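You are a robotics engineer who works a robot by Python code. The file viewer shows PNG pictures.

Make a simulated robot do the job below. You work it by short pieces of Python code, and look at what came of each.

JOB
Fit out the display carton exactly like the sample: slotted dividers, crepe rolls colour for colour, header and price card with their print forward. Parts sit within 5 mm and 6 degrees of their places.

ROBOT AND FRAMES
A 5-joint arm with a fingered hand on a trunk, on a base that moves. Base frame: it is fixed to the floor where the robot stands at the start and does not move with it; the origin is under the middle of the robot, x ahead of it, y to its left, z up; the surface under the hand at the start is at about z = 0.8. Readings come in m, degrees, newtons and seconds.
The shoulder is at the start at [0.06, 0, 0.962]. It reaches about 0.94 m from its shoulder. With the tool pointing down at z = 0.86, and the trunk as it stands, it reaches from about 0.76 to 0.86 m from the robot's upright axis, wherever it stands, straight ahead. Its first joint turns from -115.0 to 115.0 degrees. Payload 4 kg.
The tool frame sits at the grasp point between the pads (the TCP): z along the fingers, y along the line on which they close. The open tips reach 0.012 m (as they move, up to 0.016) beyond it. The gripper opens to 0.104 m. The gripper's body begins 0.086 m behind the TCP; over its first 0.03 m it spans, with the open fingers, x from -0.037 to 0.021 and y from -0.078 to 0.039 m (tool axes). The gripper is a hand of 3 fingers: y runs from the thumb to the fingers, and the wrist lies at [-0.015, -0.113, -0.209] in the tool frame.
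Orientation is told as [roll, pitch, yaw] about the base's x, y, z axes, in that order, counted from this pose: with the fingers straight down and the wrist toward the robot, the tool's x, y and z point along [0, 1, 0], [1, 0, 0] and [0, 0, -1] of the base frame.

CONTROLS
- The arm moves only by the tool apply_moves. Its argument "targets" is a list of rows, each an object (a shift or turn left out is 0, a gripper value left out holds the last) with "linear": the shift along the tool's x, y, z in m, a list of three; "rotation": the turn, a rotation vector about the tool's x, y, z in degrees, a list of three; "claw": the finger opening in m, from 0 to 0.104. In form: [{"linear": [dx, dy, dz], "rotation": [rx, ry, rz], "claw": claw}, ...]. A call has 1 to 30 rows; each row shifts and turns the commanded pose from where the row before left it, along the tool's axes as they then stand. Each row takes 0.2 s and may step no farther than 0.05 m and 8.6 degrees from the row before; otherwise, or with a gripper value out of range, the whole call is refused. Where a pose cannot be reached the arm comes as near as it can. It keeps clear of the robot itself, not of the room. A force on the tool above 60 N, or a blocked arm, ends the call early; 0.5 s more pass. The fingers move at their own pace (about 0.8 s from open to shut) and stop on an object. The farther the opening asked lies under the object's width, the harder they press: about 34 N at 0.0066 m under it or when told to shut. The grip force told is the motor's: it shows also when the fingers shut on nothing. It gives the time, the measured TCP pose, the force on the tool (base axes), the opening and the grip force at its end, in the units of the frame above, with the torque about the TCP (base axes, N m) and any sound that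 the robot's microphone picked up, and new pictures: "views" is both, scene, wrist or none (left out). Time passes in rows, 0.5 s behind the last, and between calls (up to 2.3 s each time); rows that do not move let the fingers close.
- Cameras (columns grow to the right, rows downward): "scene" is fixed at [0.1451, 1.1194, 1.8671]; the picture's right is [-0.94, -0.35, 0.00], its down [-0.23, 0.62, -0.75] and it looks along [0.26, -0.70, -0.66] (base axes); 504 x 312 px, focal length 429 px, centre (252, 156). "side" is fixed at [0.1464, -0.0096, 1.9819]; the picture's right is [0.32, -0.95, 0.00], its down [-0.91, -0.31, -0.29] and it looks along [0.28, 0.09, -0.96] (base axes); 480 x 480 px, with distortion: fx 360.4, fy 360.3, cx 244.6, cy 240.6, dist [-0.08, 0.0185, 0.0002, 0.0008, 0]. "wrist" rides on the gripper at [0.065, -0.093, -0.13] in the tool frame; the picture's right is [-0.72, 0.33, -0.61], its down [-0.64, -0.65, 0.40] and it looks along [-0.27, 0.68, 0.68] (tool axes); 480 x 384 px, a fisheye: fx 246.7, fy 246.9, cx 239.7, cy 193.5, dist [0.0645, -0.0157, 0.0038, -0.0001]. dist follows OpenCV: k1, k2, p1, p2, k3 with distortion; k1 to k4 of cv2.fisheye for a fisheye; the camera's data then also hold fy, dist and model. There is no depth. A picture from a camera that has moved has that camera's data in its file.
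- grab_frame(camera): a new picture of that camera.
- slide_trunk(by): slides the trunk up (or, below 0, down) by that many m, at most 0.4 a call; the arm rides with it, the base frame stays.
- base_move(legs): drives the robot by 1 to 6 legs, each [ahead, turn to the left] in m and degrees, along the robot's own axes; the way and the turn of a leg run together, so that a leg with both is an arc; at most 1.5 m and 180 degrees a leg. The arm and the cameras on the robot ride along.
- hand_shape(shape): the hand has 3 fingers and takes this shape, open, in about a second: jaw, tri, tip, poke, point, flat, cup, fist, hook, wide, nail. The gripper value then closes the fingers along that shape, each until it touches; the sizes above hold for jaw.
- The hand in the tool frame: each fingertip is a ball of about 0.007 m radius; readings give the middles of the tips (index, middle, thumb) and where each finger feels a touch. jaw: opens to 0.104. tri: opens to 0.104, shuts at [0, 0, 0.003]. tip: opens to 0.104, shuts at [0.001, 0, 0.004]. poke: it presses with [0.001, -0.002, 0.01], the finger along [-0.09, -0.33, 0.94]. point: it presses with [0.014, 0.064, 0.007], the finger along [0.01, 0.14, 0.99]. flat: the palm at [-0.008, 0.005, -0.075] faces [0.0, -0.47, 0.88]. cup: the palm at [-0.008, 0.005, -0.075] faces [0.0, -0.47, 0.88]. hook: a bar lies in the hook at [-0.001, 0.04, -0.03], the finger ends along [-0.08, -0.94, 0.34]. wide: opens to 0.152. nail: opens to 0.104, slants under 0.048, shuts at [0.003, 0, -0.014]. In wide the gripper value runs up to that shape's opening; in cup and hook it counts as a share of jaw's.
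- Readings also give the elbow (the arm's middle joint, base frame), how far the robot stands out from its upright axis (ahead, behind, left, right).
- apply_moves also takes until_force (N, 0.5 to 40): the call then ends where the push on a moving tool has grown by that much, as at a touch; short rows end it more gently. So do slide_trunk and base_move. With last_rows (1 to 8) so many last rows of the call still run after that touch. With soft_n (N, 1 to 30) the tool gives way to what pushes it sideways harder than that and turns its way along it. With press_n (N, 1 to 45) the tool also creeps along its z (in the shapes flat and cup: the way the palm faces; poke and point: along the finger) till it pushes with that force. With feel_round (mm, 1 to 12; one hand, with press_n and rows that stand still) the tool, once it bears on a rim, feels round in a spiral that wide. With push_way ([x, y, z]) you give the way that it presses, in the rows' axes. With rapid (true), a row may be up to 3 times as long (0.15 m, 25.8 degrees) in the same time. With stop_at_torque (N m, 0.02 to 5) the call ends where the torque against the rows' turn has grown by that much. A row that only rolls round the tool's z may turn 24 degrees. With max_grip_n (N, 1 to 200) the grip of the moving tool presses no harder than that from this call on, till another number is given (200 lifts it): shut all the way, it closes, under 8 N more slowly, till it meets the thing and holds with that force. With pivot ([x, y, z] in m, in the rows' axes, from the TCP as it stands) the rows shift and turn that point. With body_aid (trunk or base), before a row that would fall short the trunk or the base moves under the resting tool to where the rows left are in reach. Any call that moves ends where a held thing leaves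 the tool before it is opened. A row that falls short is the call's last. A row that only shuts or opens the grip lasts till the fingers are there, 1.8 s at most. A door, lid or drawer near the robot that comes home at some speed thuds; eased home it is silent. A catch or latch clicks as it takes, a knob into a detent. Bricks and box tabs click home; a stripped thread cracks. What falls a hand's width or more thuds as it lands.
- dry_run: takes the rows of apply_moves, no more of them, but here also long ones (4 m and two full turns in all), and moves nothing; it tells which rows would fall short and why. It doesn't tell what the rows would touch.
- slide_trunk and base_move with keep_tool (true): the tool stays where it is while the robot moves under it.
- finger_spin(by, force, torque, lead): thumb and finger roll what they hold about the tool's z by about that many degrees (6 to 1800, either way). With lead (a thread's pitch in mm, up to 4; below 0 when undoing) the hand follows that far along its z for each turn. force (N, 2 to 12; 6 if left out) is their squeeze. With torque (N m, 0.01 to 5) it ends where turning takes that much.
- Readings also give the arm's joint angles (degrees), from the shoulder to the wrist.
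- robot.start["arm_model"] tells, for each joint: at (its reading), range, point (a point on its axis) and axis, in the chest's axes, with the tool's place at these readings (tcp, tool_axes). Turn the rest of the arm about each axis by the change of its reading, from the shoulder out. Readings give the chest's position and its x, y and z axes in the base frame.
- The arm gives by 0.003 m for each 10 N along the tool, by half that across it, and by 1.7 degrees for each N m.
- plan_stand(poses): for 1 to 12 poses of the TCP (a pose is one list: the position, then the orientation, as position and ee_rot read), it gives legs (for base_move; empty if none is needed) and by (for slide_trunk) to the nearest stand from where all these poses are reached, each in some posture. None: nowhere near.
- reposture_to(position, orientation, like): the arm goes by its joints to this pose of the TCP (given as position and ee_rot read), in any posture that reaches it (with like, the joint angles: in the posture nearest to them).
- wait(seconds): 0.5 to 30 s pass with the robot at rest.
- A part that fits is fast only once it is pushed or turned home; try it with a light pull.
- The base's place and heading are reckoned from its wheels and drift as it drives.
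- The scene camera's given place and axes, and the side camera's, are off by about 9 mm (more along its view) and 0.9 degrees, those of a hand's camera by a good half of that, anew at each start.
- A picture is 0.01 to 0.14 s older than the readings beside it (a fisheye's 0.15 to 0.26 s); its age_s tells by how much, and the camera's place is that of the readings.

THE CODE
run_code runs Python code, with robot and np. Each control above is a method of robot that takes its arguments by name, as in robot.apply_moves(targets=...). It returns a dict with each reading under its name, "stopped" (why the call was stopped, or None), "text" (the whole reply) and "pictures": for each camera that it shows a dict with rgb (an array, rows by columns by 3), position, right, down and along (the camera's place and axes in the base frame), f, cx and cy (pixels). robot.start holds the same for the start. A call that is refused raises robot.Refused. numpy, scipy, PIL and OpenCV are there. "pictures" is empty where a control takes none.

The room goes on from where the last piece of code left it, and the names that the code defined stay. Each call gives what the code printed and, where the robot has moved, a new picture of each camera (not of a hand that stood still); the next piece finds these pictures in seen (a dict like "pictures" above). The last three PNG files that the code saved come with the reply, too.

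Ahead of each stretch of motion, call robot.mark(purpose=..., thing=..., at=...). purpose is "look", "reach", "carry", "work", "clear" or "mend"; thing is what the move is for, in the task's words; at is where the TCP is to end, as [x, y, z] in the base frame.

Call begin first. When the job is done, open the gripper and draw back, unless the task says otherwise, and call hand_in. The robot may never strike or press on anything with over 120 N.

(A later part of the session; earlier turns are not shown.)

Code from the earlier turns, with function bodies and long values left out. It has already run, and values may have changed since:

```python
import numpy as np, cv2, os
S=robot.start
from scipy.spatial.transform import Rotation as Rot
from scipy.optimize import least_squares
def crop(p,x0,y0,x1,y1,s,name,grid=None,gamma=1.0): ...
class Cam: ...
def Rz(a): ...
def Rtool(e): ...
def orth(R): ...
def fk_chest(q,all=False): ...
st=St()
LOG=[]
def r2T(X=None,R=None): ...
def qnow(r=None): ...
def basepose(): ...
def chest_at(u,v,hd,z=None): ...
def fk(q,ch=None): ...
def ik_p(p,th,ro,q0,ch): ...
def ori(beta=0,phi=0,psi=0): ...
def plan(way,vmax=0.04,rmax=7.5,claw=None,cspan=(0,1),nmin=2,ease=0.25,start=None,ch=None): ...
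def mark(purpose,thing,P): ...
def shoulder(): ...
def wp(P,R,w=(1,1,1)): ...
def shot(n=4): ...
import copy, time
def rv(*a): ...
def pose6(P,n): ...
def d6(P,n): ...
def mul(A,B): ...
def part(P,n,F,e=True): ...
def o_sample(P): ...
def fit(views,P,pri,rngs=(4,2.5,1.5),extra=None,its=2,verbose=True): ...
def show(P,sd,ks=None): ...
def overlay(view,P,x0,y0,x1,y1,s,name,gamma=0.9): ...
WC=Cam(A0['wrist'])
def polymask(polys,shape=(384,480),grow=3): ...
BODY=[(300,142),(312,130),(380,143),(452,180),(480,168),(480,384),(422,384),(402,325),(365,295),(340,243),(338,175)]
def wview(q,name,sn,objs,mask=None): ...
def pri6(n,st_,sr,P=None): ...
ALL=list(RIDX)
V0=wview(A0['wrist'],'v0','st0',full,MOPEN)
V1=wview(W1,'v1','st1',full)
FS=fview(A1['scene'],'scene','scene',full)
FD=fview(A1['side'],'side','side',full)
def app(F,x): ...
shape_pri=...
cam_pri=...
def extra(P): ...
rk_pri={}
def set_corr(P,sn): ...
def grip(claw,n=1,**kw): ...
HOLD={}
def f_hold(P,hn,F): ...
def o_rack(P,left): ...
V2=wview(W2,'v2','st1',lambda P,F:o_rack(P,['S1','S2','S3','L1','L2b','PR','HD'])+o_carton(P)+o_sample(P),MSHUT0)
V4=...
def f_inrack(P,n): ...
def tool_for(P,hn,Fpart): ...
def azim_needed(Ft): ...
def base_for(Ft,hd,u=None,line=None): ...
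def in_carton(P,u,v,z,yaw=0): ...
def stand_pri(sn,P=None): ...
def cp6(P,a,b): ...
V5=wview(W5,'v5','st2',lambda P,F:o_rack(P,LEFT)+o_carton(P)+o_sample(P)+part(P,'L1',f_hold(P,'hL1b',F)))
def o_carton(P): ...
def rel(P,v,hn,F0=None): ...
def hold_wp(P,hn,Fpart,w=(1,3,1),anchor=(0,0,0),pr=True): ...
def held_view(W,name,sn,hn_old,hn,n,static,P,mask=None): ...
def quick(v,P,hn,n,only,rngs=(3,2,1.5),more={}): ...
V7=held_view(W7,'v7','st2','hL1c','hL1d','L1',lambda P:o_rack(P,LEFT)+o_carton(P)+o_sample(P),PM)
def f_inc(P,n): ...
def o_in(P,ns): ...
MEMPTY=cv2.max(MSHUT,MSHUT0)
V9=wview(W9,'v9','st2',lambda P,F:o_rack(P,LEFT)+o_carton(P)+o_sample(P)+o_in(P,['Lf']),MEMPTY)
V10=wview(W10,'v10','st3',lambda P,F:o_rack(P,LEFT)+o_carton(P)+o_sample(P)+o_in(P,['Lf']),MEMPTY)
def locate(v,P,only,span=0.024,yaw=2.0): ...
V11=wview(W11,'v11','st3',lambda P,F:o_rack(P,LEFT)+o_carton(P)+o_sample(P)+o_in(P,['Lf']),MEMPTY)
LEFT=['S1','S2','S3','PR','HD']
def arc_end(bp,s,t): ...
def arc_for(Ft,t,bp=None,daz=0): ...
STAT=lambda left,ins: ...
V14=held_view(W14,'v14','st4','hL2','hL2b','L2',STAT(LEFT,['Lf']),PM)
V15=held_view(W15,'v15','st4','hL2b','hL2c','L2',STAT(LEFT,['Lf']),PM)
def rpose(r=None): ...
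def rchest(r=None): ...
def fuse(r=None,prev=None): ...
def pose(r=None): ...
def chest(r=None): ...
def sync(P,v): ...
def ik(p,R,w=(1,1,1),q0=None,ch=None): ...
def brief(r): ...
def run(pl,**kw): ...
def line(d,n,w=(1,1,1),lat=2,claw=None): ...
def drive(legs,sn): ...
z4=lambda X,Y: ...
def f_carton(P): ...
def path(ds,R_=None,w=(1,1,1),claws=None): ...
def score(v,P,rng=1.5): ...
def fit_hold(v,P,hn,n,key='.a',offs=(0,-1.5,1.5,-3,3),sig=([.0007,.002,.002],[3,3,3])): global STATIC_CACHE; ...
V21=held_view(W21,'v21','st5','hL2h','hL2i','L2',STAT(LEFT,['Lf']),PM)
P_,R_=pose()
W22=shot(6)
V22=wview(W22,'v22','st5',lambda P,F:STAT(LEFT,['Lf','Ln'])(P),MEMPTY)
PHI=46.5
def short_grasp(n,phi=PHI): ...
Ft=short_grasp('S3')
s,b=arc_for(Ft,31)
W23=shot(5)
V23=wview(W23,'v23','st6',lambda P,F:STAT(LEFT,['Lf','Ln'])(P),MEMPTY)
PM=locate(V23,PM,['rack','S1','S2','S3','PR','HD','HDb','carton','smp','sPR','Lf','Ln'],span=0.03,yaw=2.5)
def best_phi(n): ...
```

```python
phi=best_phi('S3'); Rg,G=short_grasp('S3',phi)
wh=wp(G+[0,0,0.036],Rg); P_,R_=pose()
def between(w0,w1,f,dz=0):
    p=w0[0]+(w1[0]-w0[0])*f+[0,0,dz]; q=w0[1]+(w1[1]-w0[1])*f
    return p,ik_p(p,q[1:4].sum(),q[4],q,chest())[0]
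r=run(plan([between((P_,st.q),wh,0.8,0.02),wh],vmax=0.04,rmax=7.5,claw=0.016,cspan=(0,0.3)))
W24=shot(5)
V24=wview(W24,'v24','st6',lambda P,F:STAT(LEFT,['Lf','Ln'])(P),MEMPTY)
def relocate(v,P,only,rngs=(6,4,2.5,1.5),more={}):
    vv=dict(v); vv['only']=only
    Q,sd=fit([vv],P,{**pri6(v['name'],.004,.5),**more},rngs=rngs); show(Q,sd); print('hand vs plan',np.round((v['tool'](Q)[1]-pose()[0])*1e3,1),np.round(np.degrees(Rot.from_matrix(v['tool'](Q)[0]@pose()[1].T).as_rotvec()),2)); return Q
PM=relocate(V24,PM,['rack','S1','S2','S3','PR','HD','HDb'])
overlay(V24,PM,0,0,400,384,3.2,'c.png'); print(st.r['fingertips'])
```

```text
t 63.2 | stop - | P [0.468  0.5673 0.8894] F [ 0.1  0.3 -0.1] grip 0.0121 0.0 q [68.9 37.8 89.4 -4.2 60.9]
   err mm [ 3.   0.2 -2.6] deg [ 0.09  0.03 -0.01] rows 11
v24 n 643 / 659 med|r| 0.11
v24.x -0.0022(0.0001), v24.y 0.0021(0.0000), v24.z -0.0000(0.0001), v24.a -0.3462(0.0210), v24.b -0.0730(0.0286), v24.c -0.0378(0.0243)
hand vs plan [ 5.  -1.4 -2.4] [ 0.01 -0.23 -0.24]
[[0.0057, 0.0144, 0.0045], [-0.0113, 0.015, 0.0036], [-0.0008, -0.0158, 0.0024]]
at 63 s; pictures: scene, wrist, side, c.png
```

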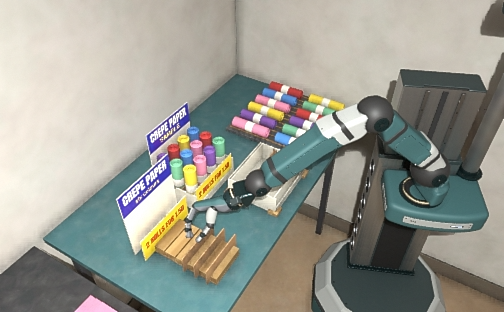

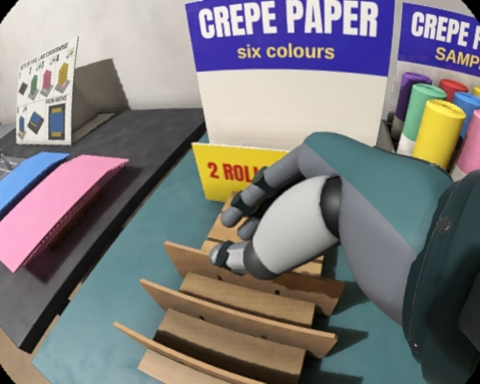

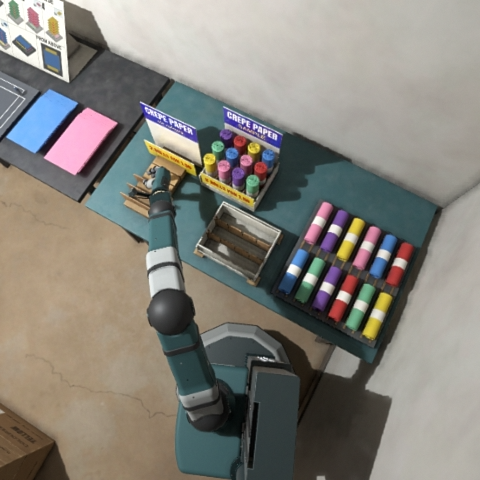

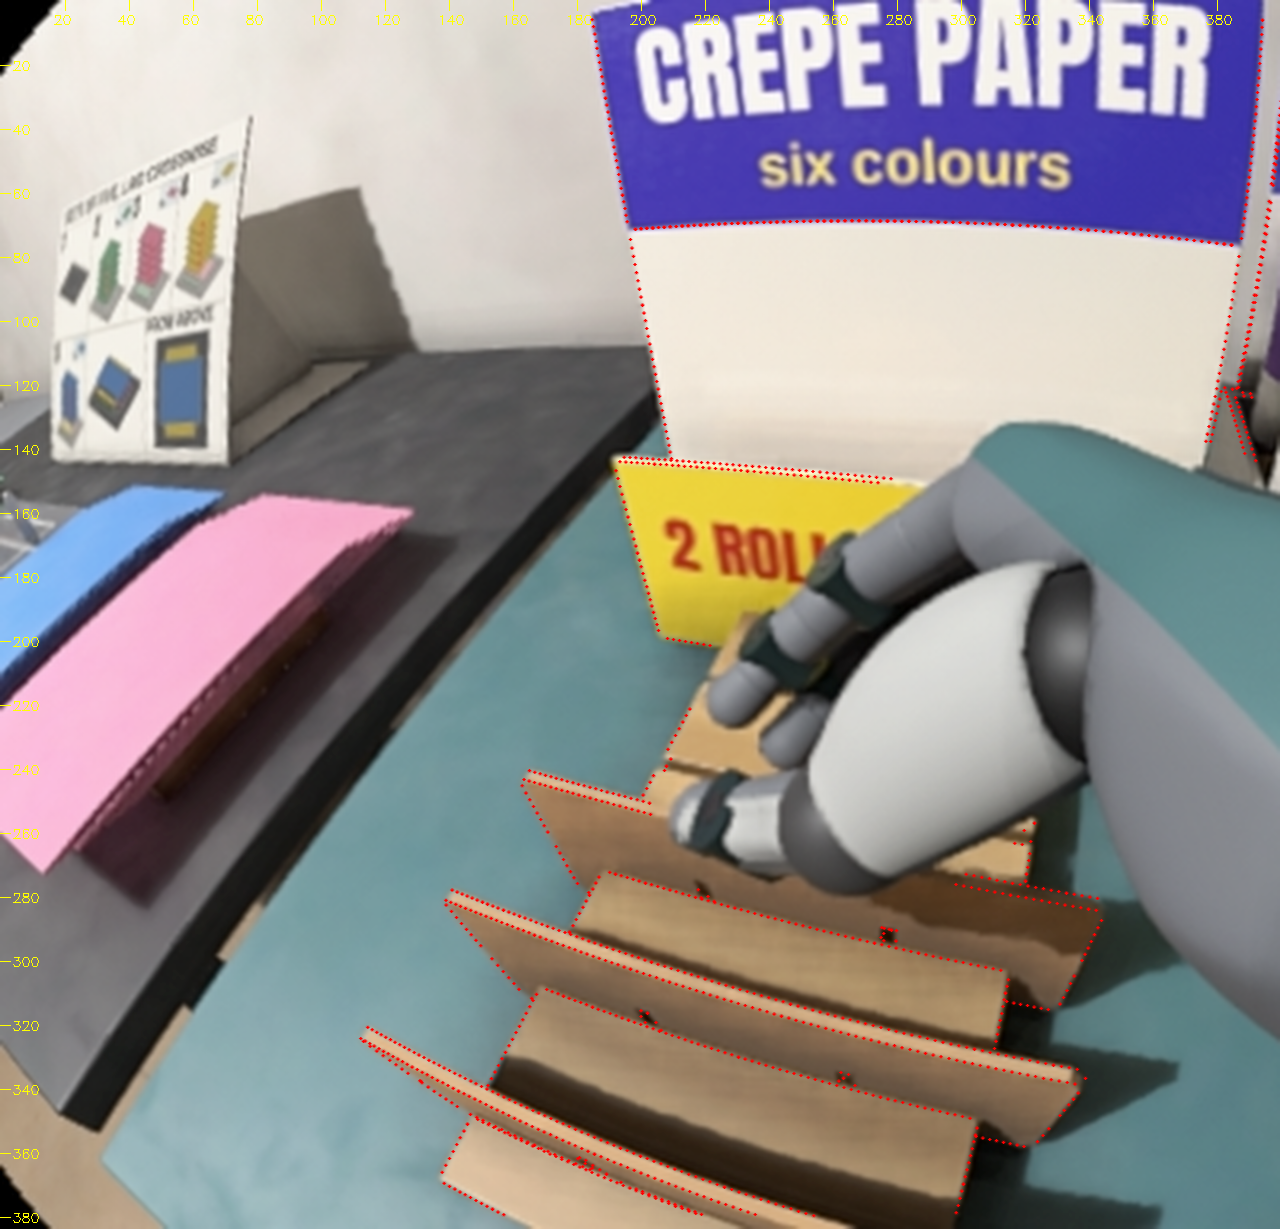

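```python
def drift(P,sn,piv):
    R=Rz(P.get(sn+'.c',0))@rv(P.get(sn+'.a',0),P.get(sn+'.b',0),0); pv=piv+[0,0,0.96]
    return R,pv-R@pv+np.array([P.get(sn+'.x',0),P.get(sn+'.y',0),P.get(sn+'.z',0)])
def f_carton(P):
    F=(Rz(P['cyaw']),np.array([P['cu'],P['cv'],P['zt']]))
    return F if st.early else mul(F,pose6(P,'cm'))
st.early=False
def freeze(v,left,ins,held=None,early=True):
    def objs(P):
        st.early=early; o=o_rack(P,left)+o_carton(P)+o_sample(P)+o_in(P,ins); st.early=False
        if held: o+=part(P,held[0],f_hold(P,held[1],v['tool'](P)) if 'tool' in v else None)
        return o
    v['objs']=objs
l7=ALL; l6=['S1','S2','S3','L2','PR','HD']; l5=['S1','S2','S3','PR','HD']
for v in(V0,V1,FS,FD): freeze(v,l7,[])
freeze(V2,['S1','S2','S3','L1','L2b','PR','HD'],[]); freeze(V4,l6,[],('L1','hL1')); freeze(V5,l6,[],('L1','hL1b')); freeze(V7,l6,[],('L1','hL1d'))
for v in(V9,V10,V11): freeze(v,l6,['Lf'])
freeze(V14,l5,['Lf'],('L2','hL2b')); freeze(V15,l5,['Lf'],('L2','hL2c')); freeze(V21,l5,['Lf'],('L2','hL2i'),False)
for v in(V22,V23,V24): freeze(v,l5,['Lf','Ln'],None,False)
VS=[V0,V1,V2,V4,V5,V7,V9,V10,V11,V14,V15,V21,V22,V23,V24]
for v in VS: v['step']=6
def extra2(P):
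    r=list(extra(P))
    for hn,y0 in (('hL1',0.0002),('hL1b',0.0002),('hL2b',-0.0002),('hL2c',-0.0002)): r.append((P[hn+'.x']-y0)/0.0006)
    return np.array(r)
pri={**shape_pri,**cam_pri,**rk_pri,**pri6('rkL2b',[.001,.001,0],[0,3,1]),**pri6('inLf',[.0005,.003,0],[0,0.7,0.3]),**pri6('inLn',[.0005,.003,0],[0,0.7,0.3]),**pri6('cm',[.001,.001,0],[0,0,.3])}
for sn in('st1','st2','st3','st4','st5','st6'): pri.update(stand_pri(sn)); pri.update({sn+'.z':(0,.0015),sn+'.a':(0,.15),sn+'.b':(0,.15)})
pri.update({'st0.z':(0,.001),'st0.a':(0,.15),'st0.b':(0,.15)})
for hn in('hL1','hL1b','hL1d','hL2b','hL2c','hL2i'): pri.update(pri6(hn,[.002,.004,.004],[5,12,5]))
for v in VS: pri.update(pri6(v['name'],.0006,.09))
t0=time.time(); Pold=dict(PM)
PM,sd=fit(VS+[FS,FD],PM,pri,rngs=(2,1.5),extra=extra2); print(time.time()-t0)
show(PM,sd,list(shape_pri)+list(cam_pri)+[k for k in sd if k[:2] in('st','in','cm') or k[:4] in('rkS3','rkPR','rkHD')])
for v in VS: print(v['name'],d6(PM,v['name'])[:3]*1e3,np.degrees(d6(PM,v['name'])[3:]))
print(np.round(extra2(PM),1))
```

```text
v0 n 515 / 537 med|r| 0.12
v1 n 790 / 838 med|r| 0.11
v2 n 764 / 810 med|r| 0.09
v4 n 778 / 831 med|r| 0.09
v5 n 655 / 688 med|r| 0.11
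v7 n 689 / 736 med|r| 0.09
v9 n 627 / 665 med|r| 0.09
v10 n 700 / 717 med|r| 0.1
v11 n 639 / 664 med|r| 0.13
v14 n 586 / 617 med|r| 0.11
v15 n 775 / 826 med|r| 0.11
v21 n 807 / 896 med|r| 0.11
v22 n 847 / 902 med|r| 0.11
v23 n 660 / 708 med|r| 0.12
v24 n 498 / 512 med|r| 0.11
scene n 837 / 971 med|r| 0.14
side n 791 / 936 med|r| 0.14
66.3712158203125
zt 0.7975(0.0010), ll 0.2063(0.0004), sl 0.1539(0.0003), dh 0.0620(0.0002), pit 0.0535(0.0001), hw 0.2066(0.0004), ph 0.0883(0.0002), hh 0.2411(0.0005), hb 0.0792(0.0002), iu 0.1573(0.0003), iv 0.2107(0.0004), ch 0.0696(0.0002), gap 0.0046(0.0000), gapf 0.0044(0.0000), lip 0.0247(0.0001), pz 0.0030(0.0002), rg 0.0042(0.0001), rw 0.0040(0.0001), rh 0.0698(0.0002), rd 0.0071(0.0000), dt 0.0031(0.0000), ct 0.0033(0.0000), wt 0.0041(0.0000), ws 0.0042(0.0000), sdep 0.0316(0.0001), chw 0.0026(0.0005), chd 0.0068(0.0015), rp 0.0405(0.0001), kl 0.1205(0.0002), kh 0.0288(0.0001), k0 0.0191(0.0001), hu0 0.2437(0.0006), r0 0.3816(0.0011), rv 0.5587(0.0011), ryaw 0.1522(0.1189), cu 0.4329(0.0007), cv 0.1957(0.0008), cyaw 0.1898(0.1162), su 0.6563(0.0008), sv 0.3184(0.0008), syaw -0.0155(0.1170), fl 0.0035(0.0001), rz 0.0050(0.0001), rc 0.0081(0.0004), scene.x -0.0003(0.0028), scene.y -0.0004(0.0024), scene.z -0.0080(0.0030), scene.a -0.2691(0.0943), scene.b -0.1226(0.1049), scene.c -0.2805(0.1027), side.x -0.0077(0.0026), side.y 0.0048(0.0026), side.z -0.0058(0.0024), side.a -0.0532(0.1226), side.b 0.4029(0.1165), side.c -0.2455(0.1148), wc.x 0.0036(0.0004), wc.y 0.0048(0.0005), wc.z -0.0061(0.0006), wc.a 0.0351(0.0804), wc.b -0.3745(0.0725), wc.c -0.2049(0.0799), wf 0.0002(0.0004), wcx 0.3255(0.1900), wcy 0.6254(0.1927), rkS3.x 0.0006(0.0001), rkS3.y -0.0002(0.0001), rkS3.b -0.2265(0.0849), rkS3.c -0.0526(0.0279), rkPR.x 0.0003(0.0002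), rkPR.y -0.0004(0.0001), rkPR.b -0.4726(0.1087), rkPR.c -0.1282(0.0406), rkHD.x -0.0007(0.0003), rkHD.y -0.0002(0.0001), rkHD.b 1.1534(0.0664), rkHD.c 0.1739(0.0497), inLf.x 0.0008(0.0001), inLf.y 0.0003(0.0001), inLf.b 0.0034(0.0766), inLf.c -0.0689(0.0283), inLn.x 0.0007(0.0001), inLn.y -0.0001(0.0001), inLn.b -0.0076(0.0966), inLn.c -0.0478(0.0445), cm.x -0.0000(0.0001), cm.y 0.0007(0.0001), cm.c -0.0913(0.0333), st1.x 0.0162(0.0010), st1.y 0.0055(0.0014), st1.c -1.9924(0.1028), st1.z -0.0006(0.0008), st1.a 0.0074(0.0714), st1.b 0.0906(0.0686), st2.x 0.0014(0.0007), st2.y 0.0028(0.0012), st2.c -1.9728(0.0997), st2.z -0.0006(0.0007), st2.a 0.0248(0.0717), st2.b 0.0431(0.0683), st3.x 0.0171(0.0011), st3.y 0.0045(0.0015), st3.c -2.1279(0.1099), st3.z 0.0009(0.0008), st3.a -0.0281(0.0779), st3.b 0.0916(0.0738), st4.x -0.0018(0.0008), st4.y 0.0034(0.0012), st4.c -2.1589(0.1063), st4.z 0.0010(0.0008), st4.a -0.0509(0.0789), st4.b 0.0189(0.0738), st5.x -0.0013(0.0008), st5.y 0.0036(0.0013), st5.c -2.0889(0.1101), st5.z 0.0001(0.0008), st5.a 0.0777(0.0770), st5.b 0.0473(0.0731), st6.x -0.0065(0.0011), st6.y 0.0068(0.0014), st6.c -2.9561(0.1071), st6.z -0.0013(0.0009), st6.a 0.0056(0.0689), st6.b -0.0628(0.0768), st0.z 0.0001(0.0008), st0.a 0.0422(0.0909), st0.b 0.0110(0.0804)
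v0 [-0.1207  0.1091 -0.0287] [ 0.0049  0.0126 -0.0193]
v1 [0.9539 0.1358 0.7641] [0.0053 0.0247 0.039 ]
v2 [-0.2553 -0.0773 -0.2925] [ 0.1812 -0.0205  0.0453]
v4 [-0.692  -0.0878 -0.3806] [-0.1865 -0.0042 -0.0587]
v5 [ 0.2347  0.2814 -0.389 ] [-0.0214 -0.0403 -0.0074]
v7 [-0.6288  0.3508 -0.0797] [ 0.0144 -0.0007  0.0394]
v9 [ 0.3893 -0.7036  0.5237] [ 0.0006  0.0739 -0.0158]
v10 [-0.1001  0.0846 -0.5213] [-0.1104  0.0667 -0.0188]
v11 [ 0.0988 -0.1329  0.3654] [ 0.1615 -0.0917  0.0051]
v14 [ 0.8651 -0.2645  0.6485] [-0.0343  0.0408 -0.1249]
v15 [-0.8727  0.1133 -0.8397] [ 0.0625 -0.0783  0.1349]
v21 [0.16   0.0457 0.7875] [0.0943 0.02   0.0317]
v22 [-0.1105 -0.073  -0.8123] [-0.0559 -0.0001 -0.0338]
v23 [ 0.2824 -0.0539  0.1258] [-0.0522  0.002  -0.0831]
v24 [-0.2029  0.1897 -0.0949] [-0.0462  0.0176  0.0338]
[ 0.3 -0.  -0.4  1.5 -0.   0.3 -0.1  0.1 -0.8 -0.1  0.9 -1.5  0.9 -1.1  1.2  0.6  0.6 -0.7 -0.5  0.8  0.2  1.1 -1.   0.4 -0.2 -0.   0.9  0.8]
at 63 s; pictures: none, as the robot has not moved
```

```python
sync(PM,V24); phi=best_phi('S3'); Rg,G=short_grasp('S3',phi); print(phi,G-pose()[0])
r=run(plan([wp(G+[0,0,0.022],Rg),wp(G,Rg)],vmax=0.005,ease=0.1),until_force=3)
W25=shot(3); V25=wview(W25,'v25','st6',lambda P,F:STAT(LEFT,['Lf','Ln'])(P),MEMPTY); cp6(PM,'v24','v25')
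PM=relocate(V25,PM,['rack','S1','S2','S3','PR','HD','HDb'],rngs=(3,1.5))
crop(W25,100,130,400,384,4,'c.png',20,0.9)
```

```text
47.01114547095624 [-0.0054  0.0012 -0.0331]
t 65.3 | stop - | P [0.46   0.5705 0.8587] F [-0.1  0.7 -0.2] grip 0.0121 0.1 q [68.3 40.3 90.9 -8.3 60.9]
   err mm [-2.9  2.7  1.3] deg [0.1  0.22 0.26] rows 8
v25 n 732 / 755 med|r| 0.11
v25.x -0.0012(0.0000), v25.y 0.0004(0.0000), v25.z -0.0019(0.0000), v25.a -0.1927(0.0166), v25.b 0.0315(0.0245), v25.c -0.0392(0.0180)
hand vs plan [-2.6  0.8  1.8] [ 0.14 -0.01  0.15]
at 65 s; pictures: scene, wrist, side, c.png
```

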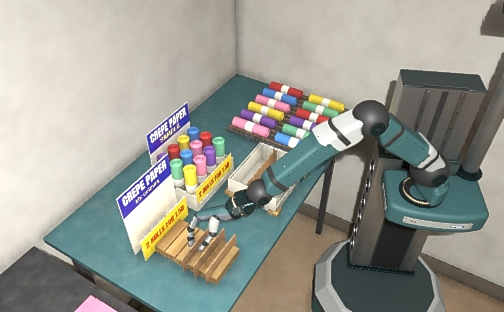

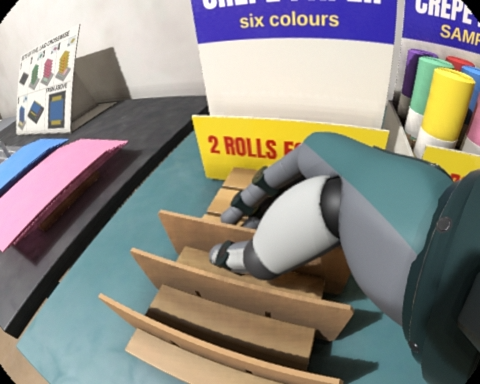

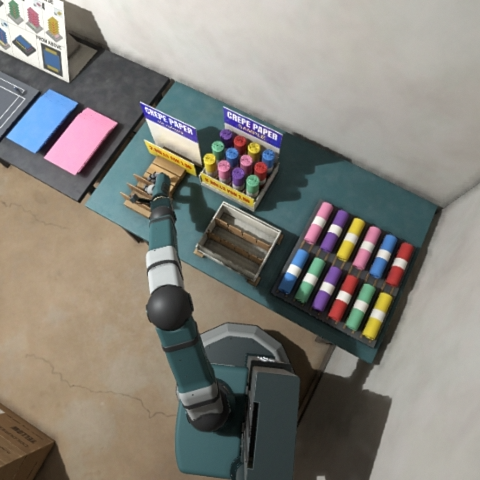

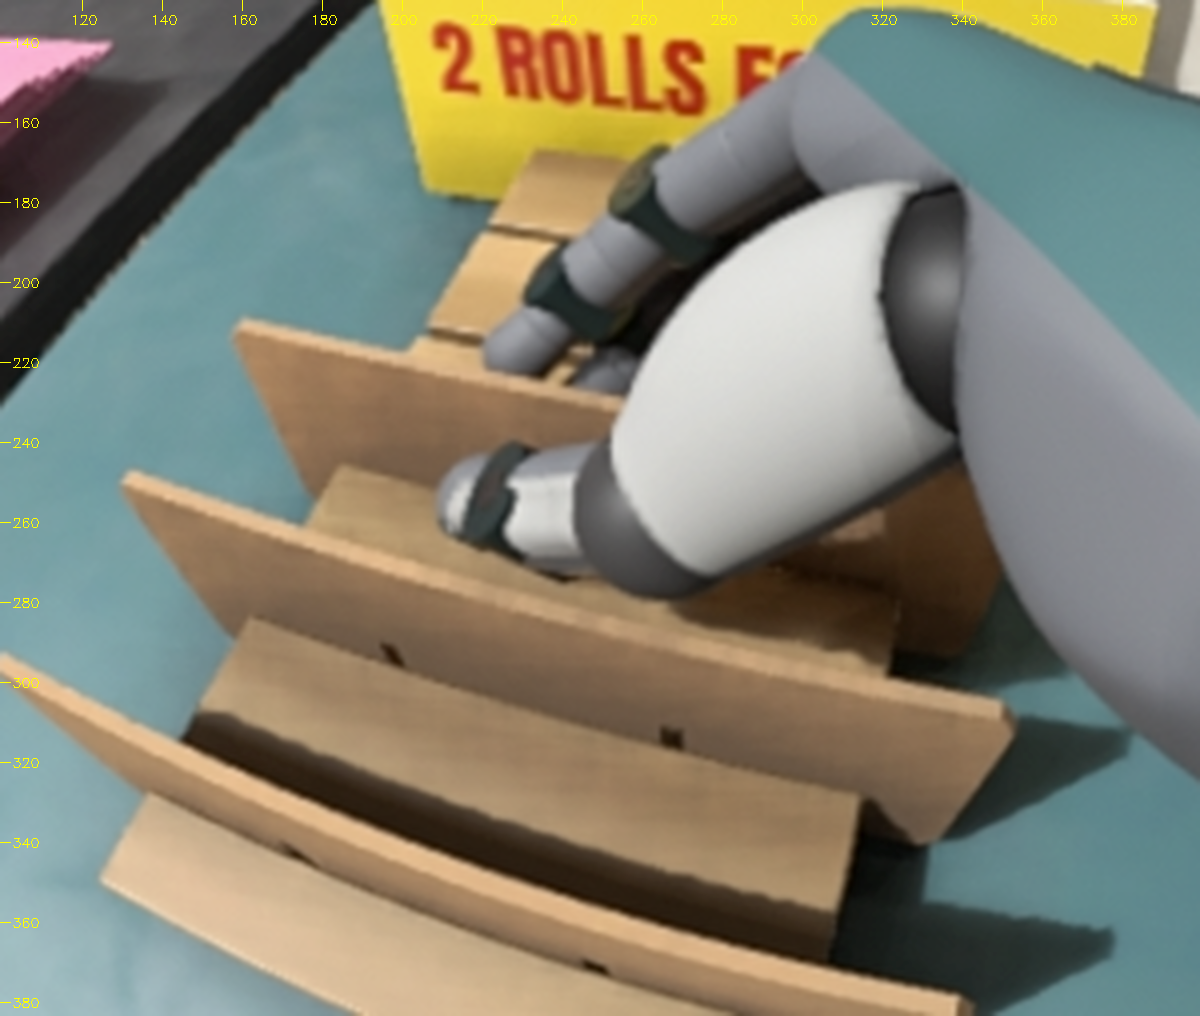

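```python
def fuse(r=None,q_=None):
    r=r or st.r; qr=qnow(r); c,Rc=rchest(r); p,R=rpose(r); obs=[(p,R)]
    if q_ is not None:
        c_=Cam(q_); Rk=c_.R@WC.R.T; obs.append(tuple(r2T(c_.c-Rk@WC.c,Rk)))
    def f(q):
        P,Q=fk(q,(c,Rc)); o=[(q-qr)/0.08]
        for p,R in obs: o+=[(P-p)/0.0008,np.degrees(Rot.from_matrix(Q@R.T).as_rotvec())/0.13]
        return np.concatenate(o)
    return least_squares(f,qr).x
def sync(P,v,gain=1.0,W=None):
    """chest from the picture; the commanded joints are drawn toward the measured ones by gain"""
    set_corr(P,v['sn']); Rf,pf=v['tool'](P); p_,R_=rpose(v['r']); st.corr[[0,1,3]]+=pf-p_
    qa=fuse(v['r'],W); pc,Rc=fk_chest(qa); Rch=Rf@Rc.T; st.ch=(pf-Rch@pc,Rch); st.cz=v['r']['chest position'][2]
    st.q=st.q+gain*(qa-st.q); print('  commanded - seen',np.round((pose()[0]-pf)*1e3,1))
sync(PM,V25,1.0,W25)
d=G-pose()[0]; print(d)
r=run(path([d*np.array([0.8,0,1])]))
r=grip(0.0,max_grip_n=20)
W26=shot(3); crop(W26,100,130,400,384,4,'c.png',20,0.9)
```

```text
commanded - seen [0. 0. 0.]
[ 0.0026 -0.0008 -0.0018]
t 65.9 | stop - | P [0.4611 0.5672 0.8579] F [-0.8  0.8 -0.2] grip 0.0121 0.1 q [68.5 40.6 90.6 -8.3 60.8]
   err mm [-1.3 -1.3  0.5] deg [0.   0.16 0.09] rows 1
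t 66.8 | stop - | P [0.4612 0.567  0.8581] F [1.4 0.9 0.6] grip 0.0001 20.2 q [68.5 40.6 90.6 -8.3 60.8]
   mean force [0.49, -0.16, 0.3]
   touch [[0.0061, 0.0, 0.0038], [-0.0114, 0.0001, 0.0054], [0.0002, -0.0029, 0.0028]]
   tips [[0.0056, 0.0042, 0.0046], [-0.011, 0.0061, 0.0038], [-0.0001, -0.0092, 0.0031]]
at 67 s; pictures: scene, wrist, side, c.png
```

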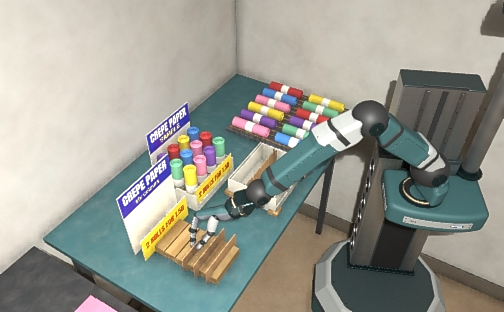

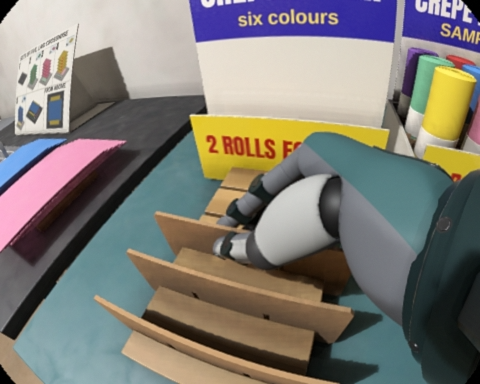

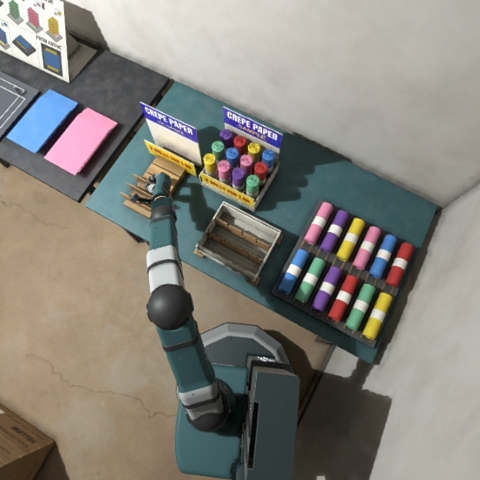

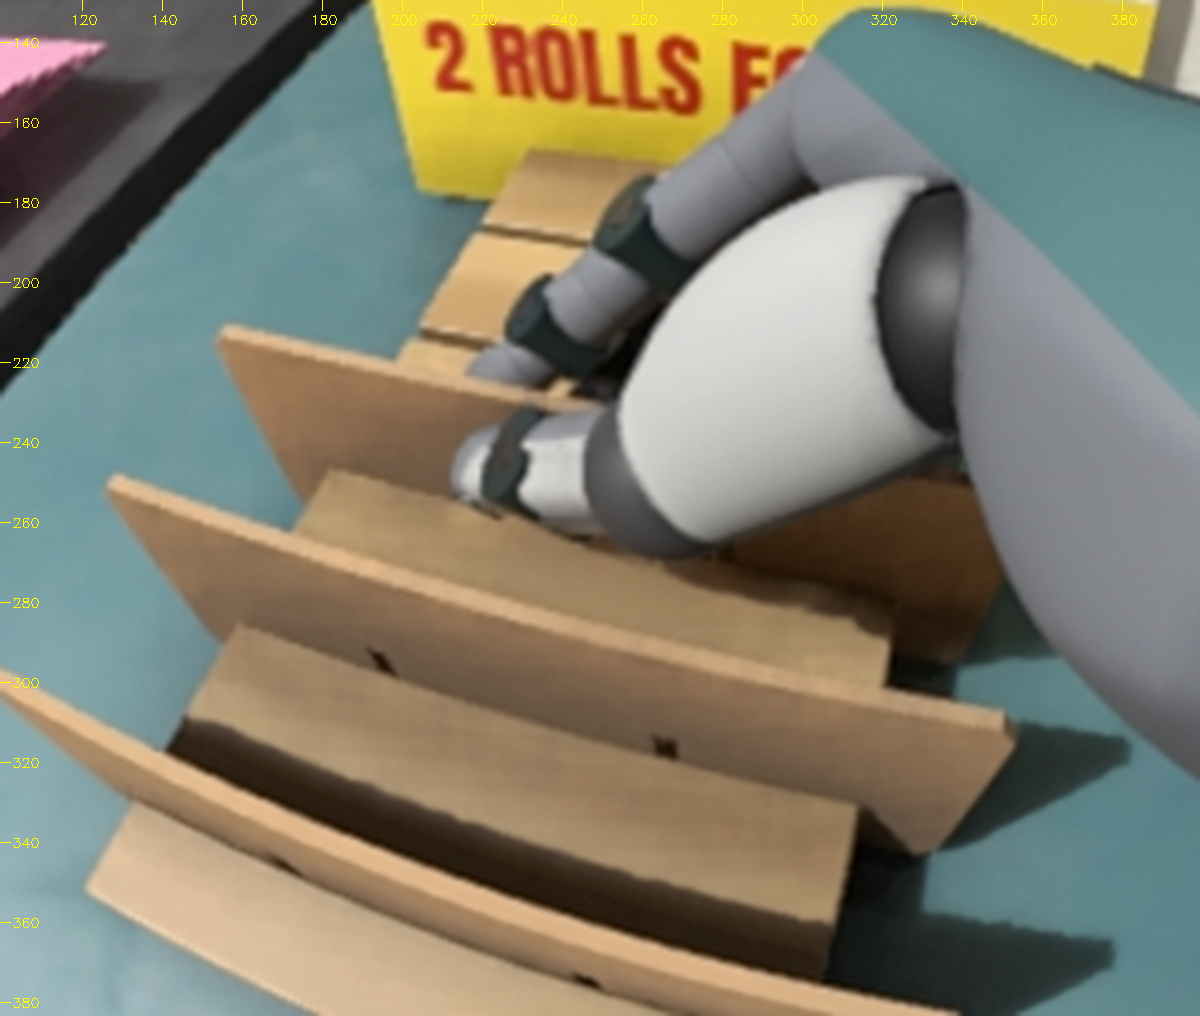

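```python
def carry_short(hn,k,phi,hd=61.0):
    HOLD[hn]=(ori(0,phi).T,np.array([0,0.009,PM['dh']-0.0065]))
    for kk in('.x','.y','.z','.a','.b','.c'): PM[hn+kk]=0
    Fp=tool_for(PM,hn,in_carton(PM,0,k*PM['pit'],PM['ch']+0.03,-90)); bp=basepose(); s,b=arc_for(Fp,hd-bp[2])
    q=ik(Fp[1],Fp[0],ch=chest_at(*b))[0]; wend=(fk(q)[0],q); print('carry pose',wend)
    P_,R_=pose(); up=wp(P_+[0,0,0.075],R_)
    mark('carry','short slotted divider',Fp[1]+[0,0,-0.09])
    mid=between(up,wend,0.5,0.012); print('mid',mid[0])
    return run(plan([wp(P_+[0,0,0.04],R_),up,mid,wend],vmax=0.04,rmax=7))
r=carry_short('hS3',1,phi)
W27=shot(6); LEFT=['S1','S2','PR','HD']
V27=wview(W27,'v27','st6',lambda P,F:STAT(['S1','S2','PR','HD'],['Lf','Ln'])(P)+part(P,'S3',f_hold(P,'hS3',F)))
overlay(V27,PM,80,130,400,384,4,'c.png');
```

```text
arc 0.5984 -51.79189312066957 ends [ 0.0178  0.5482 61.    ] az -45.76 q [106.7652   1.6051 131.4079 -10.0203  60.704 ]
carry pose (array([0.4831, 0.1194, 0.9541]), array([106.7652,   1.6051, 131.4079, -10.0203,  60.704 ]))
mid [0.4727 0.344  0.9553]
t 70.7 | stop - | P [0.4822 0.1175 0.9549] F [-0.7 -0.2 -0.2] grip 0.0001 20.5 q [106.9   1.5 131.1  -9.5  60.4]
   touch [[0.0056, 0.0008, 0.0041], [-0.0111, 0.0009, 0.0017], [-0.0002, -0.002, 0.0035]]
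   err mm [-0.9 -1.9  0.7] deg [-0.36  0.21  0.09] rows 17
at 71 s; pictures: scene, wrist, side, c.png
```

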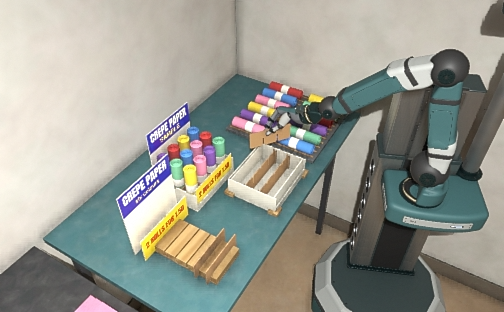

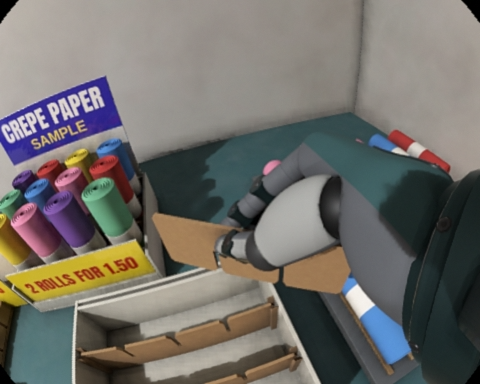

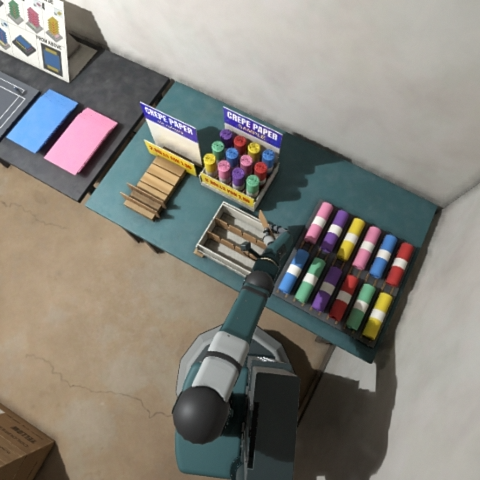

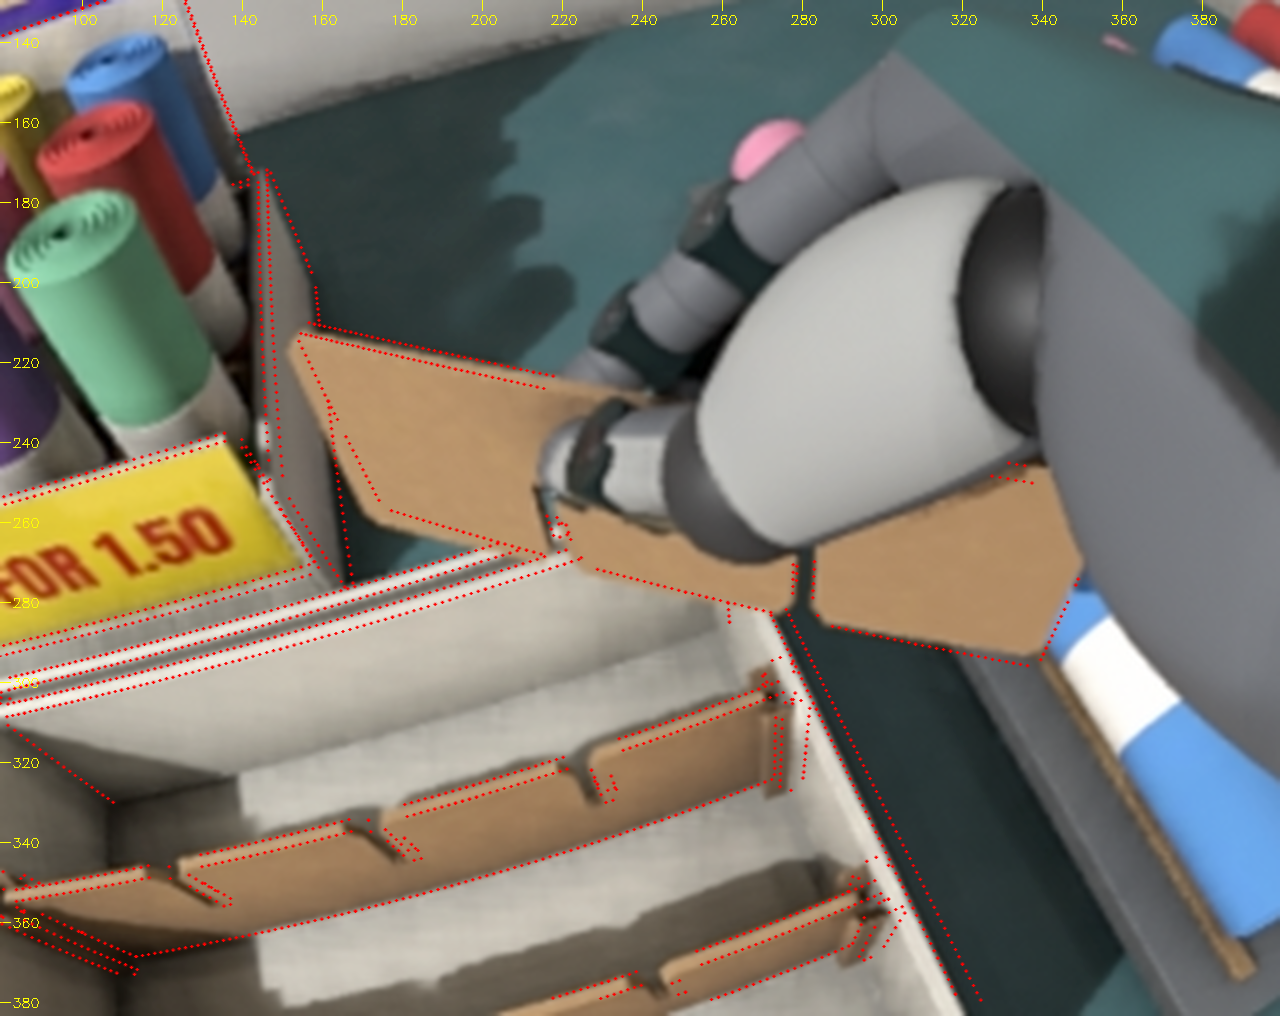

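```python
MSHUT=polymask([BODY,[(302,142),(258,168),(230,200),(220,222),(214,238),(214,252),(240,263),(268,270),(300,258),(338,236),(340,175)]]); V27['mask']=MSHUT
def fit_hold(v,P,hn,n,key='.a',offs=(0,-1.5,1.5),sig=([.0007,.002,.002],[3,3,3]),rngs=(3,2,1.5)):
    vv=dict(v); vv['only']=[n,n+'b']; vv['step']=3; best=[]
    stat=[(a,b,False) for a,b,c in v['objs'](P) if a not in(n,n+'b')]
    vv['objs']=lambda P:part(P,n,f_hold(P,hn,v['tool'](P)))+stat
    for o in offs:
        Q=dict(P)
        for k,x in zip(np.atleast_1d(key),np.atleast_1d(o)): Q[hn+k]=Q.get(hn+k,0)+float(x)
        pri=pri6(hn,sig[0],sig[1],Q); pri[hn+'.x']=(P.get(hn+'.x',0),sig[0][0])
        Q,sd=fit([vv],Q,pri,rngs=rngs,verbose=False); best.append((score(vv,Q),o,Q,sd))
    best.sort(key=lambda b:-b[0]); print('hold',[(round(b[0],2),b[1]) for b in best]); show(best[0][2],best[0][3]); return best[0][2]
PM=fit_hold(V27,PM,'hS3','S3',key=('.b','.c'),offs=((0,0),(2,2),(-2,2),(2,-2)),rngs=(5,3,2,1.5))
PM=relocate(V27,PM,['carton','smp','sPR','sHD','sHDb','Lf','Ln'])
overlay(V27,PM,80,130,400,384,4,'c.png'); sync(PM,V27,0.5,W27)
Fp=tool_for(PM,'hS3',in_carton(PM,0.0007,PM['pit'],PM['ch'],-90)); bp=basepose(); s,b=arc_for(Fp,61-bp[2])
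for t_ in np.linspace(0,1,6):
    bb=arc_end(bp,s*t_,(61-bp[2])*t_); F=f_hold(PM,'hS3',fk(st.q,chest_at(*bb))[::-1]); print(bb,app(F,[0,.077,0]),app(F,[0,-.077,0]))
```

```text
hold [(0.77, (-2, 2)), (0.76, (2, 2)), (0.76, (0, 0)), (0.43, (2, -2))]
hS3.x -0.0010(0.0001), hS3.y -0.0007(0.0002), hS3.z 0.0015(0.0002), hS3.a 0.9052(0.2686), hS3.b 1.2694(0.1091), hS3.c 2.9778(0.1468)
v27 n 760 / 826 med|r| 0.11
v27.x -0.0016(0.0001), v27.y 0.0025(0.0001), v27.z -0.0029(0.0001), v27.a 0.1202(0.0270), v27.b 0.0176(0.0257), v27.c -0.1563(0.0162)
hand vs plan [-1.4 -3.8  1.2] [-0.36  0.11  0.29]
  commanded - seen [-0.1  0.8 -0.5]
arc 0.6615 -52.08126036289654 ends [ 0.0186  0.6041 61.    ] az -49.72 q [110.7259  11.129  125.8375 -14.3071  58.8919]
[ -0.0144  -0.034  113.0813] [0.5186 0.1735 0.8999] [0.4306 0.0472 0.8978]
[ -0.055    0.0917 102.665 ] [0.5068 0.1995 0.8999] [0.3974 0.0911 0.8978]
[-0.0721  0.2227 92.2488] [0.4999 0.2271 0.8999] [0.3727 0.1404 0.8978]
[-0.0653  0.3547 81.8325] [0.4981 0.2556 0.8999] [0.3573 0.1932 0.8978]
[-0.0347  0.4832 71.4163] [0.5015 0.2839 0.8999] [0.3517 0.248  0.8978]
[ 0.0186  0.6041 61.    ] [0.5099 0.3111 0.8999] [0.3562 0.3029 0.8978]
at 71 s; pictures: c.png
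```

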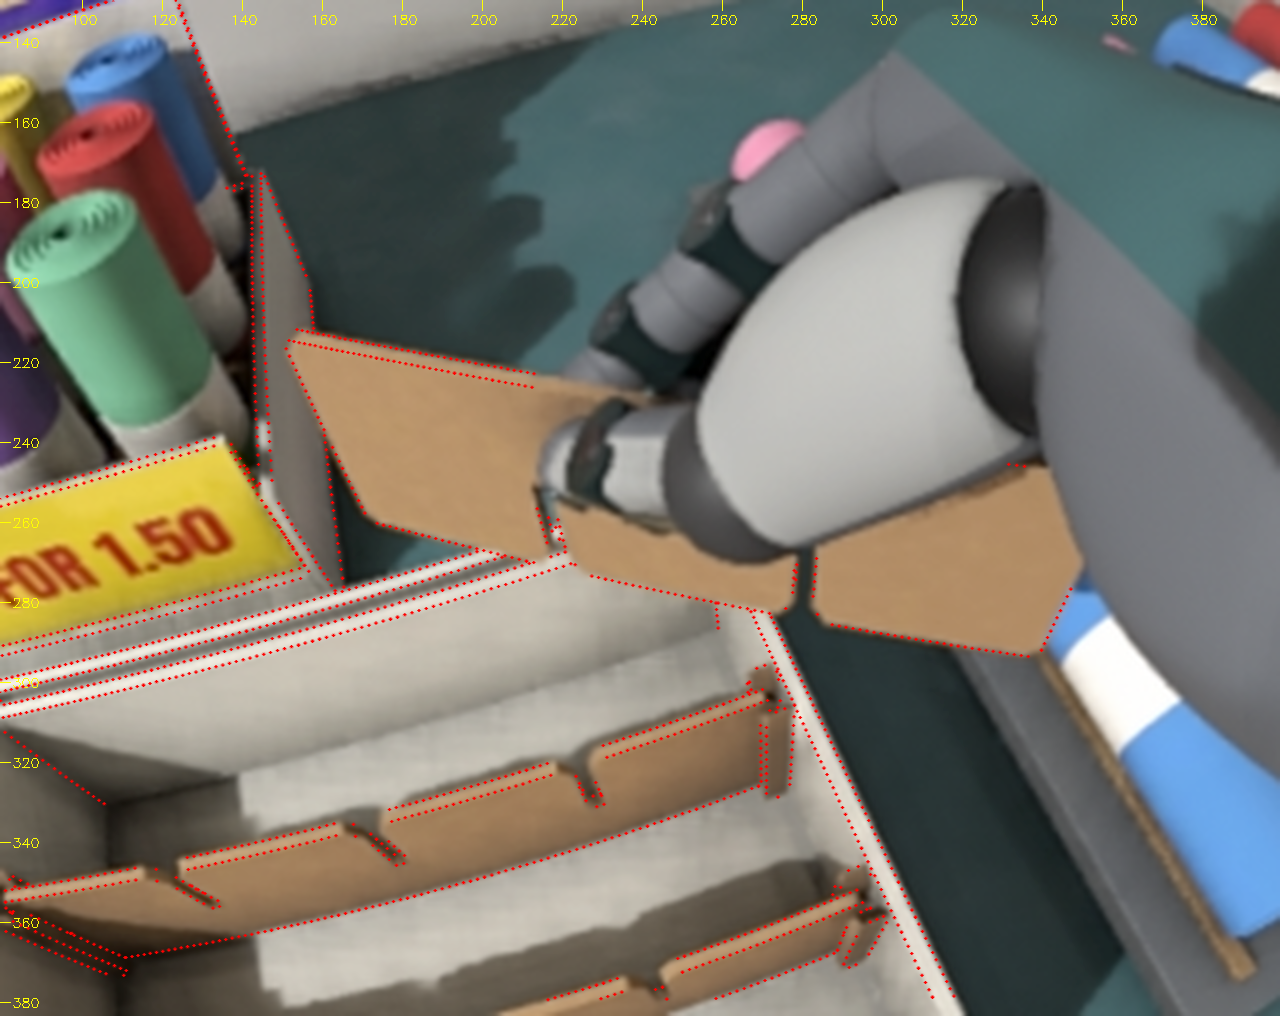

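```python
def legs_to(bp,b):
    """two arcs of equal length from pose bp to pose b (forward or backward)"""
    T=b[2]-bp[2]; d=b[:2]-bp[:2]; sg=np.sign(d@[np.cos(np.radians(bp[2]+T/2)),np.sin(np.radians(bp[2]+T/2))])
    f=lambda x:arc_end(arc_end(bp,x[0],x[1]),x[0],T-x[1])[:2]-b[:2]
    x=least_squares(f,[sg*np.linalg.norm(d)/2,T/2],x_scale=[0.1,10]).x; return [[x[0],x[1]],[x[0],T-x[1]]]
def stand(Ft,hd,u):
    B,s,az=base_for(Ft,hd,u=u); b=np.r_[B,hd]; print('stand',b,'az',round(az,1),'q',ik(Ft[1],Ft[0],ch=chest_at(*b))[0],'leg gap',round(np.hypot(0.355-b[0],0.667-b[1])-0.326,3)); return b
Fp=tool_for(PM,'hS3',in_carton(PM,0.0007,-PM['pit'],PM['ch'],-90))
s,b=arc_for(Fp,58-bp[2]); print('leg gap',np.hypot(0.355-b[0],0.667-b[1])-0.326)
Fs=tool_for(PM,'hS3',in_carton(PM,0.0007,-PM['pit'],PM['fl'],-90)); print(ik(Fs[1],Fs[0],ch=chest_at(*b))[0])
for t_ in np.linspace(0,1,5):
    bb=arc_end(bp,s*t_,(58-bp[2])*t_); F=f_hold(PM,'hS3',fk(st.q,chest_at(*bb))[::-1]); print(bb,app(F,[0,.077,0]),app(F,[0,-.077,0]))
```

```text
arc 0.5431 -55.08126036289654 ends [ 0.0262  0.4868 58.    ] az -49.72 q [107.7256   8.9453 128.8037 -15.0896  58.8919]
leg gap 0.04893201051248308
[107.7254  18.1666 130.8702 -26.3775  58.892 ]
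[ -0.0144  -0.034  113.0813] [0.5186 0.1735 0.8999] [0.4306 0.0472 0.8978]
[-0.0522  0.096  99.3109] [0.5149 0.1708 0.8999] [0.3994 0.069  0.8978]
[-0.0579  0.2314 85.5406] [0.5107 0.1689 0.8999] [0.3742 0.0976 0.8978]
[-0.0313  0.3642 71.7703] [0.5061 0.1682 0.8999] [0.3566 0.1314 0.8978]
[ 0.0262  0.4868 58.    ] [0.5015 0.1685 0.8999] [0.3476 0.1684 0.8978]
at 71 s; pictures: none, as the robot has not moved
```

```python
mark('carry','short slotted divider',Fs[1])
r=drive([[s,58-bp[2]]],'st7')
W28=shot(6); LEFT=['S1','S2','PR','HD']; INS=['Lf','Ln']
V28=held_view(W28,'v28','st7','hS3','hS3b','S3',STAT(LEFT,INS),PM)
CART=['carton','ribs','smp','sPR','sHD','sHDb','Lf','Ln','Sl','Sm','Sr']
PM=locate(V28,PM,CART,span=0.036,yaw=3)
PM=fit_hold(V28,PM,'hS3b','S3',key=('.b','.c'),offs=((0,0),(1,1),(-1,-1)))
sync(PM,V28,1.0,W28); print(basepose(),rel(PM,V28,'hS3b',in_carton(PM,0,0,0,-90)))
overlay(V28,PM,60,100,400,384,4,'c.png')
def slot(P,k,z):
    """frame of a short divider through the k-th slots of the two long ones"""
    a=app(f_inc(P,'Lf'),[0,k*P['pit'],0]); b=app(f_inc(P,'Ln'),[0,k*P['pit'],0]); m=(a+b)/2; m[2]=P['zt']+z
    return Rz(np.degrees(np.arctan2(a[1]-b[1],a[0]-b[0]))-90),m
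w1=hold_wp(PM,'hS3b',slot(PM,-1,PM['ch']+0.004),w=(1,1,1.3))
```

```text
t 74.2 | stop - | P [0.4261 0.1335 0.9555] F [ 0.4  0.1 -0.2] grip 0.0001 20.1 q [106.9   1.6 131.1  -9.5  60.4]
   touch [[0.005, 0.0014, 0.0042], [-0.011, 0.0025, 0.0023], [0.0008, -0.0021, 0.0035]]
   cut short leg 1
planned [ 0.0262  0.4868 58.    ] by wheels [ 0.0263  0.4674 56.5457]
search [[4.7447, 0.0045, 0.003, 1.0], [4.6834, 0.0045, 0.0015, 1.0], [4.6668, 0.0045, 0.0, 1.0]] median 2.27
v28 n 478 / 490 med|r| 0.09
st7.x 0.0193(0.0003), st7.y 0.0001(0.0003), st7.c -2.3489(0.0515), v28.z 0.0010(0.0001), v28.a 0.1749(0.0895), v28.b 0.1211(0.0451)
hold [(0.29, (1, 1)), (0.22, (0, 0)), (0.19, (-1, -1))]
hS3b.x -0.0004(0.0003), hS3b.y -0.0032(0.0003), hS3b.z -0.0001(0.0004), hS3b.a 2.8533(0.3599), hS3b.b 1.9600(0.1782), hS3b.c 6.3695(0.2283)
  commanded - seen [ 0. -0.  0.]
[ 0.0265  0.4634 57.3811] (array([ 57.7012, -12.2655, 101.3069]), array([2.7259, 1.9028, 2.6808]))
  wp [0.4432 0.1405 0.9271] turn err [ 2.5576 -2.7733  3.321 ] q [105.6622   5.9544 131.2812 -13.6661  60.9581]
at 74 s; pictures: scene, wrist, side, c.png
```

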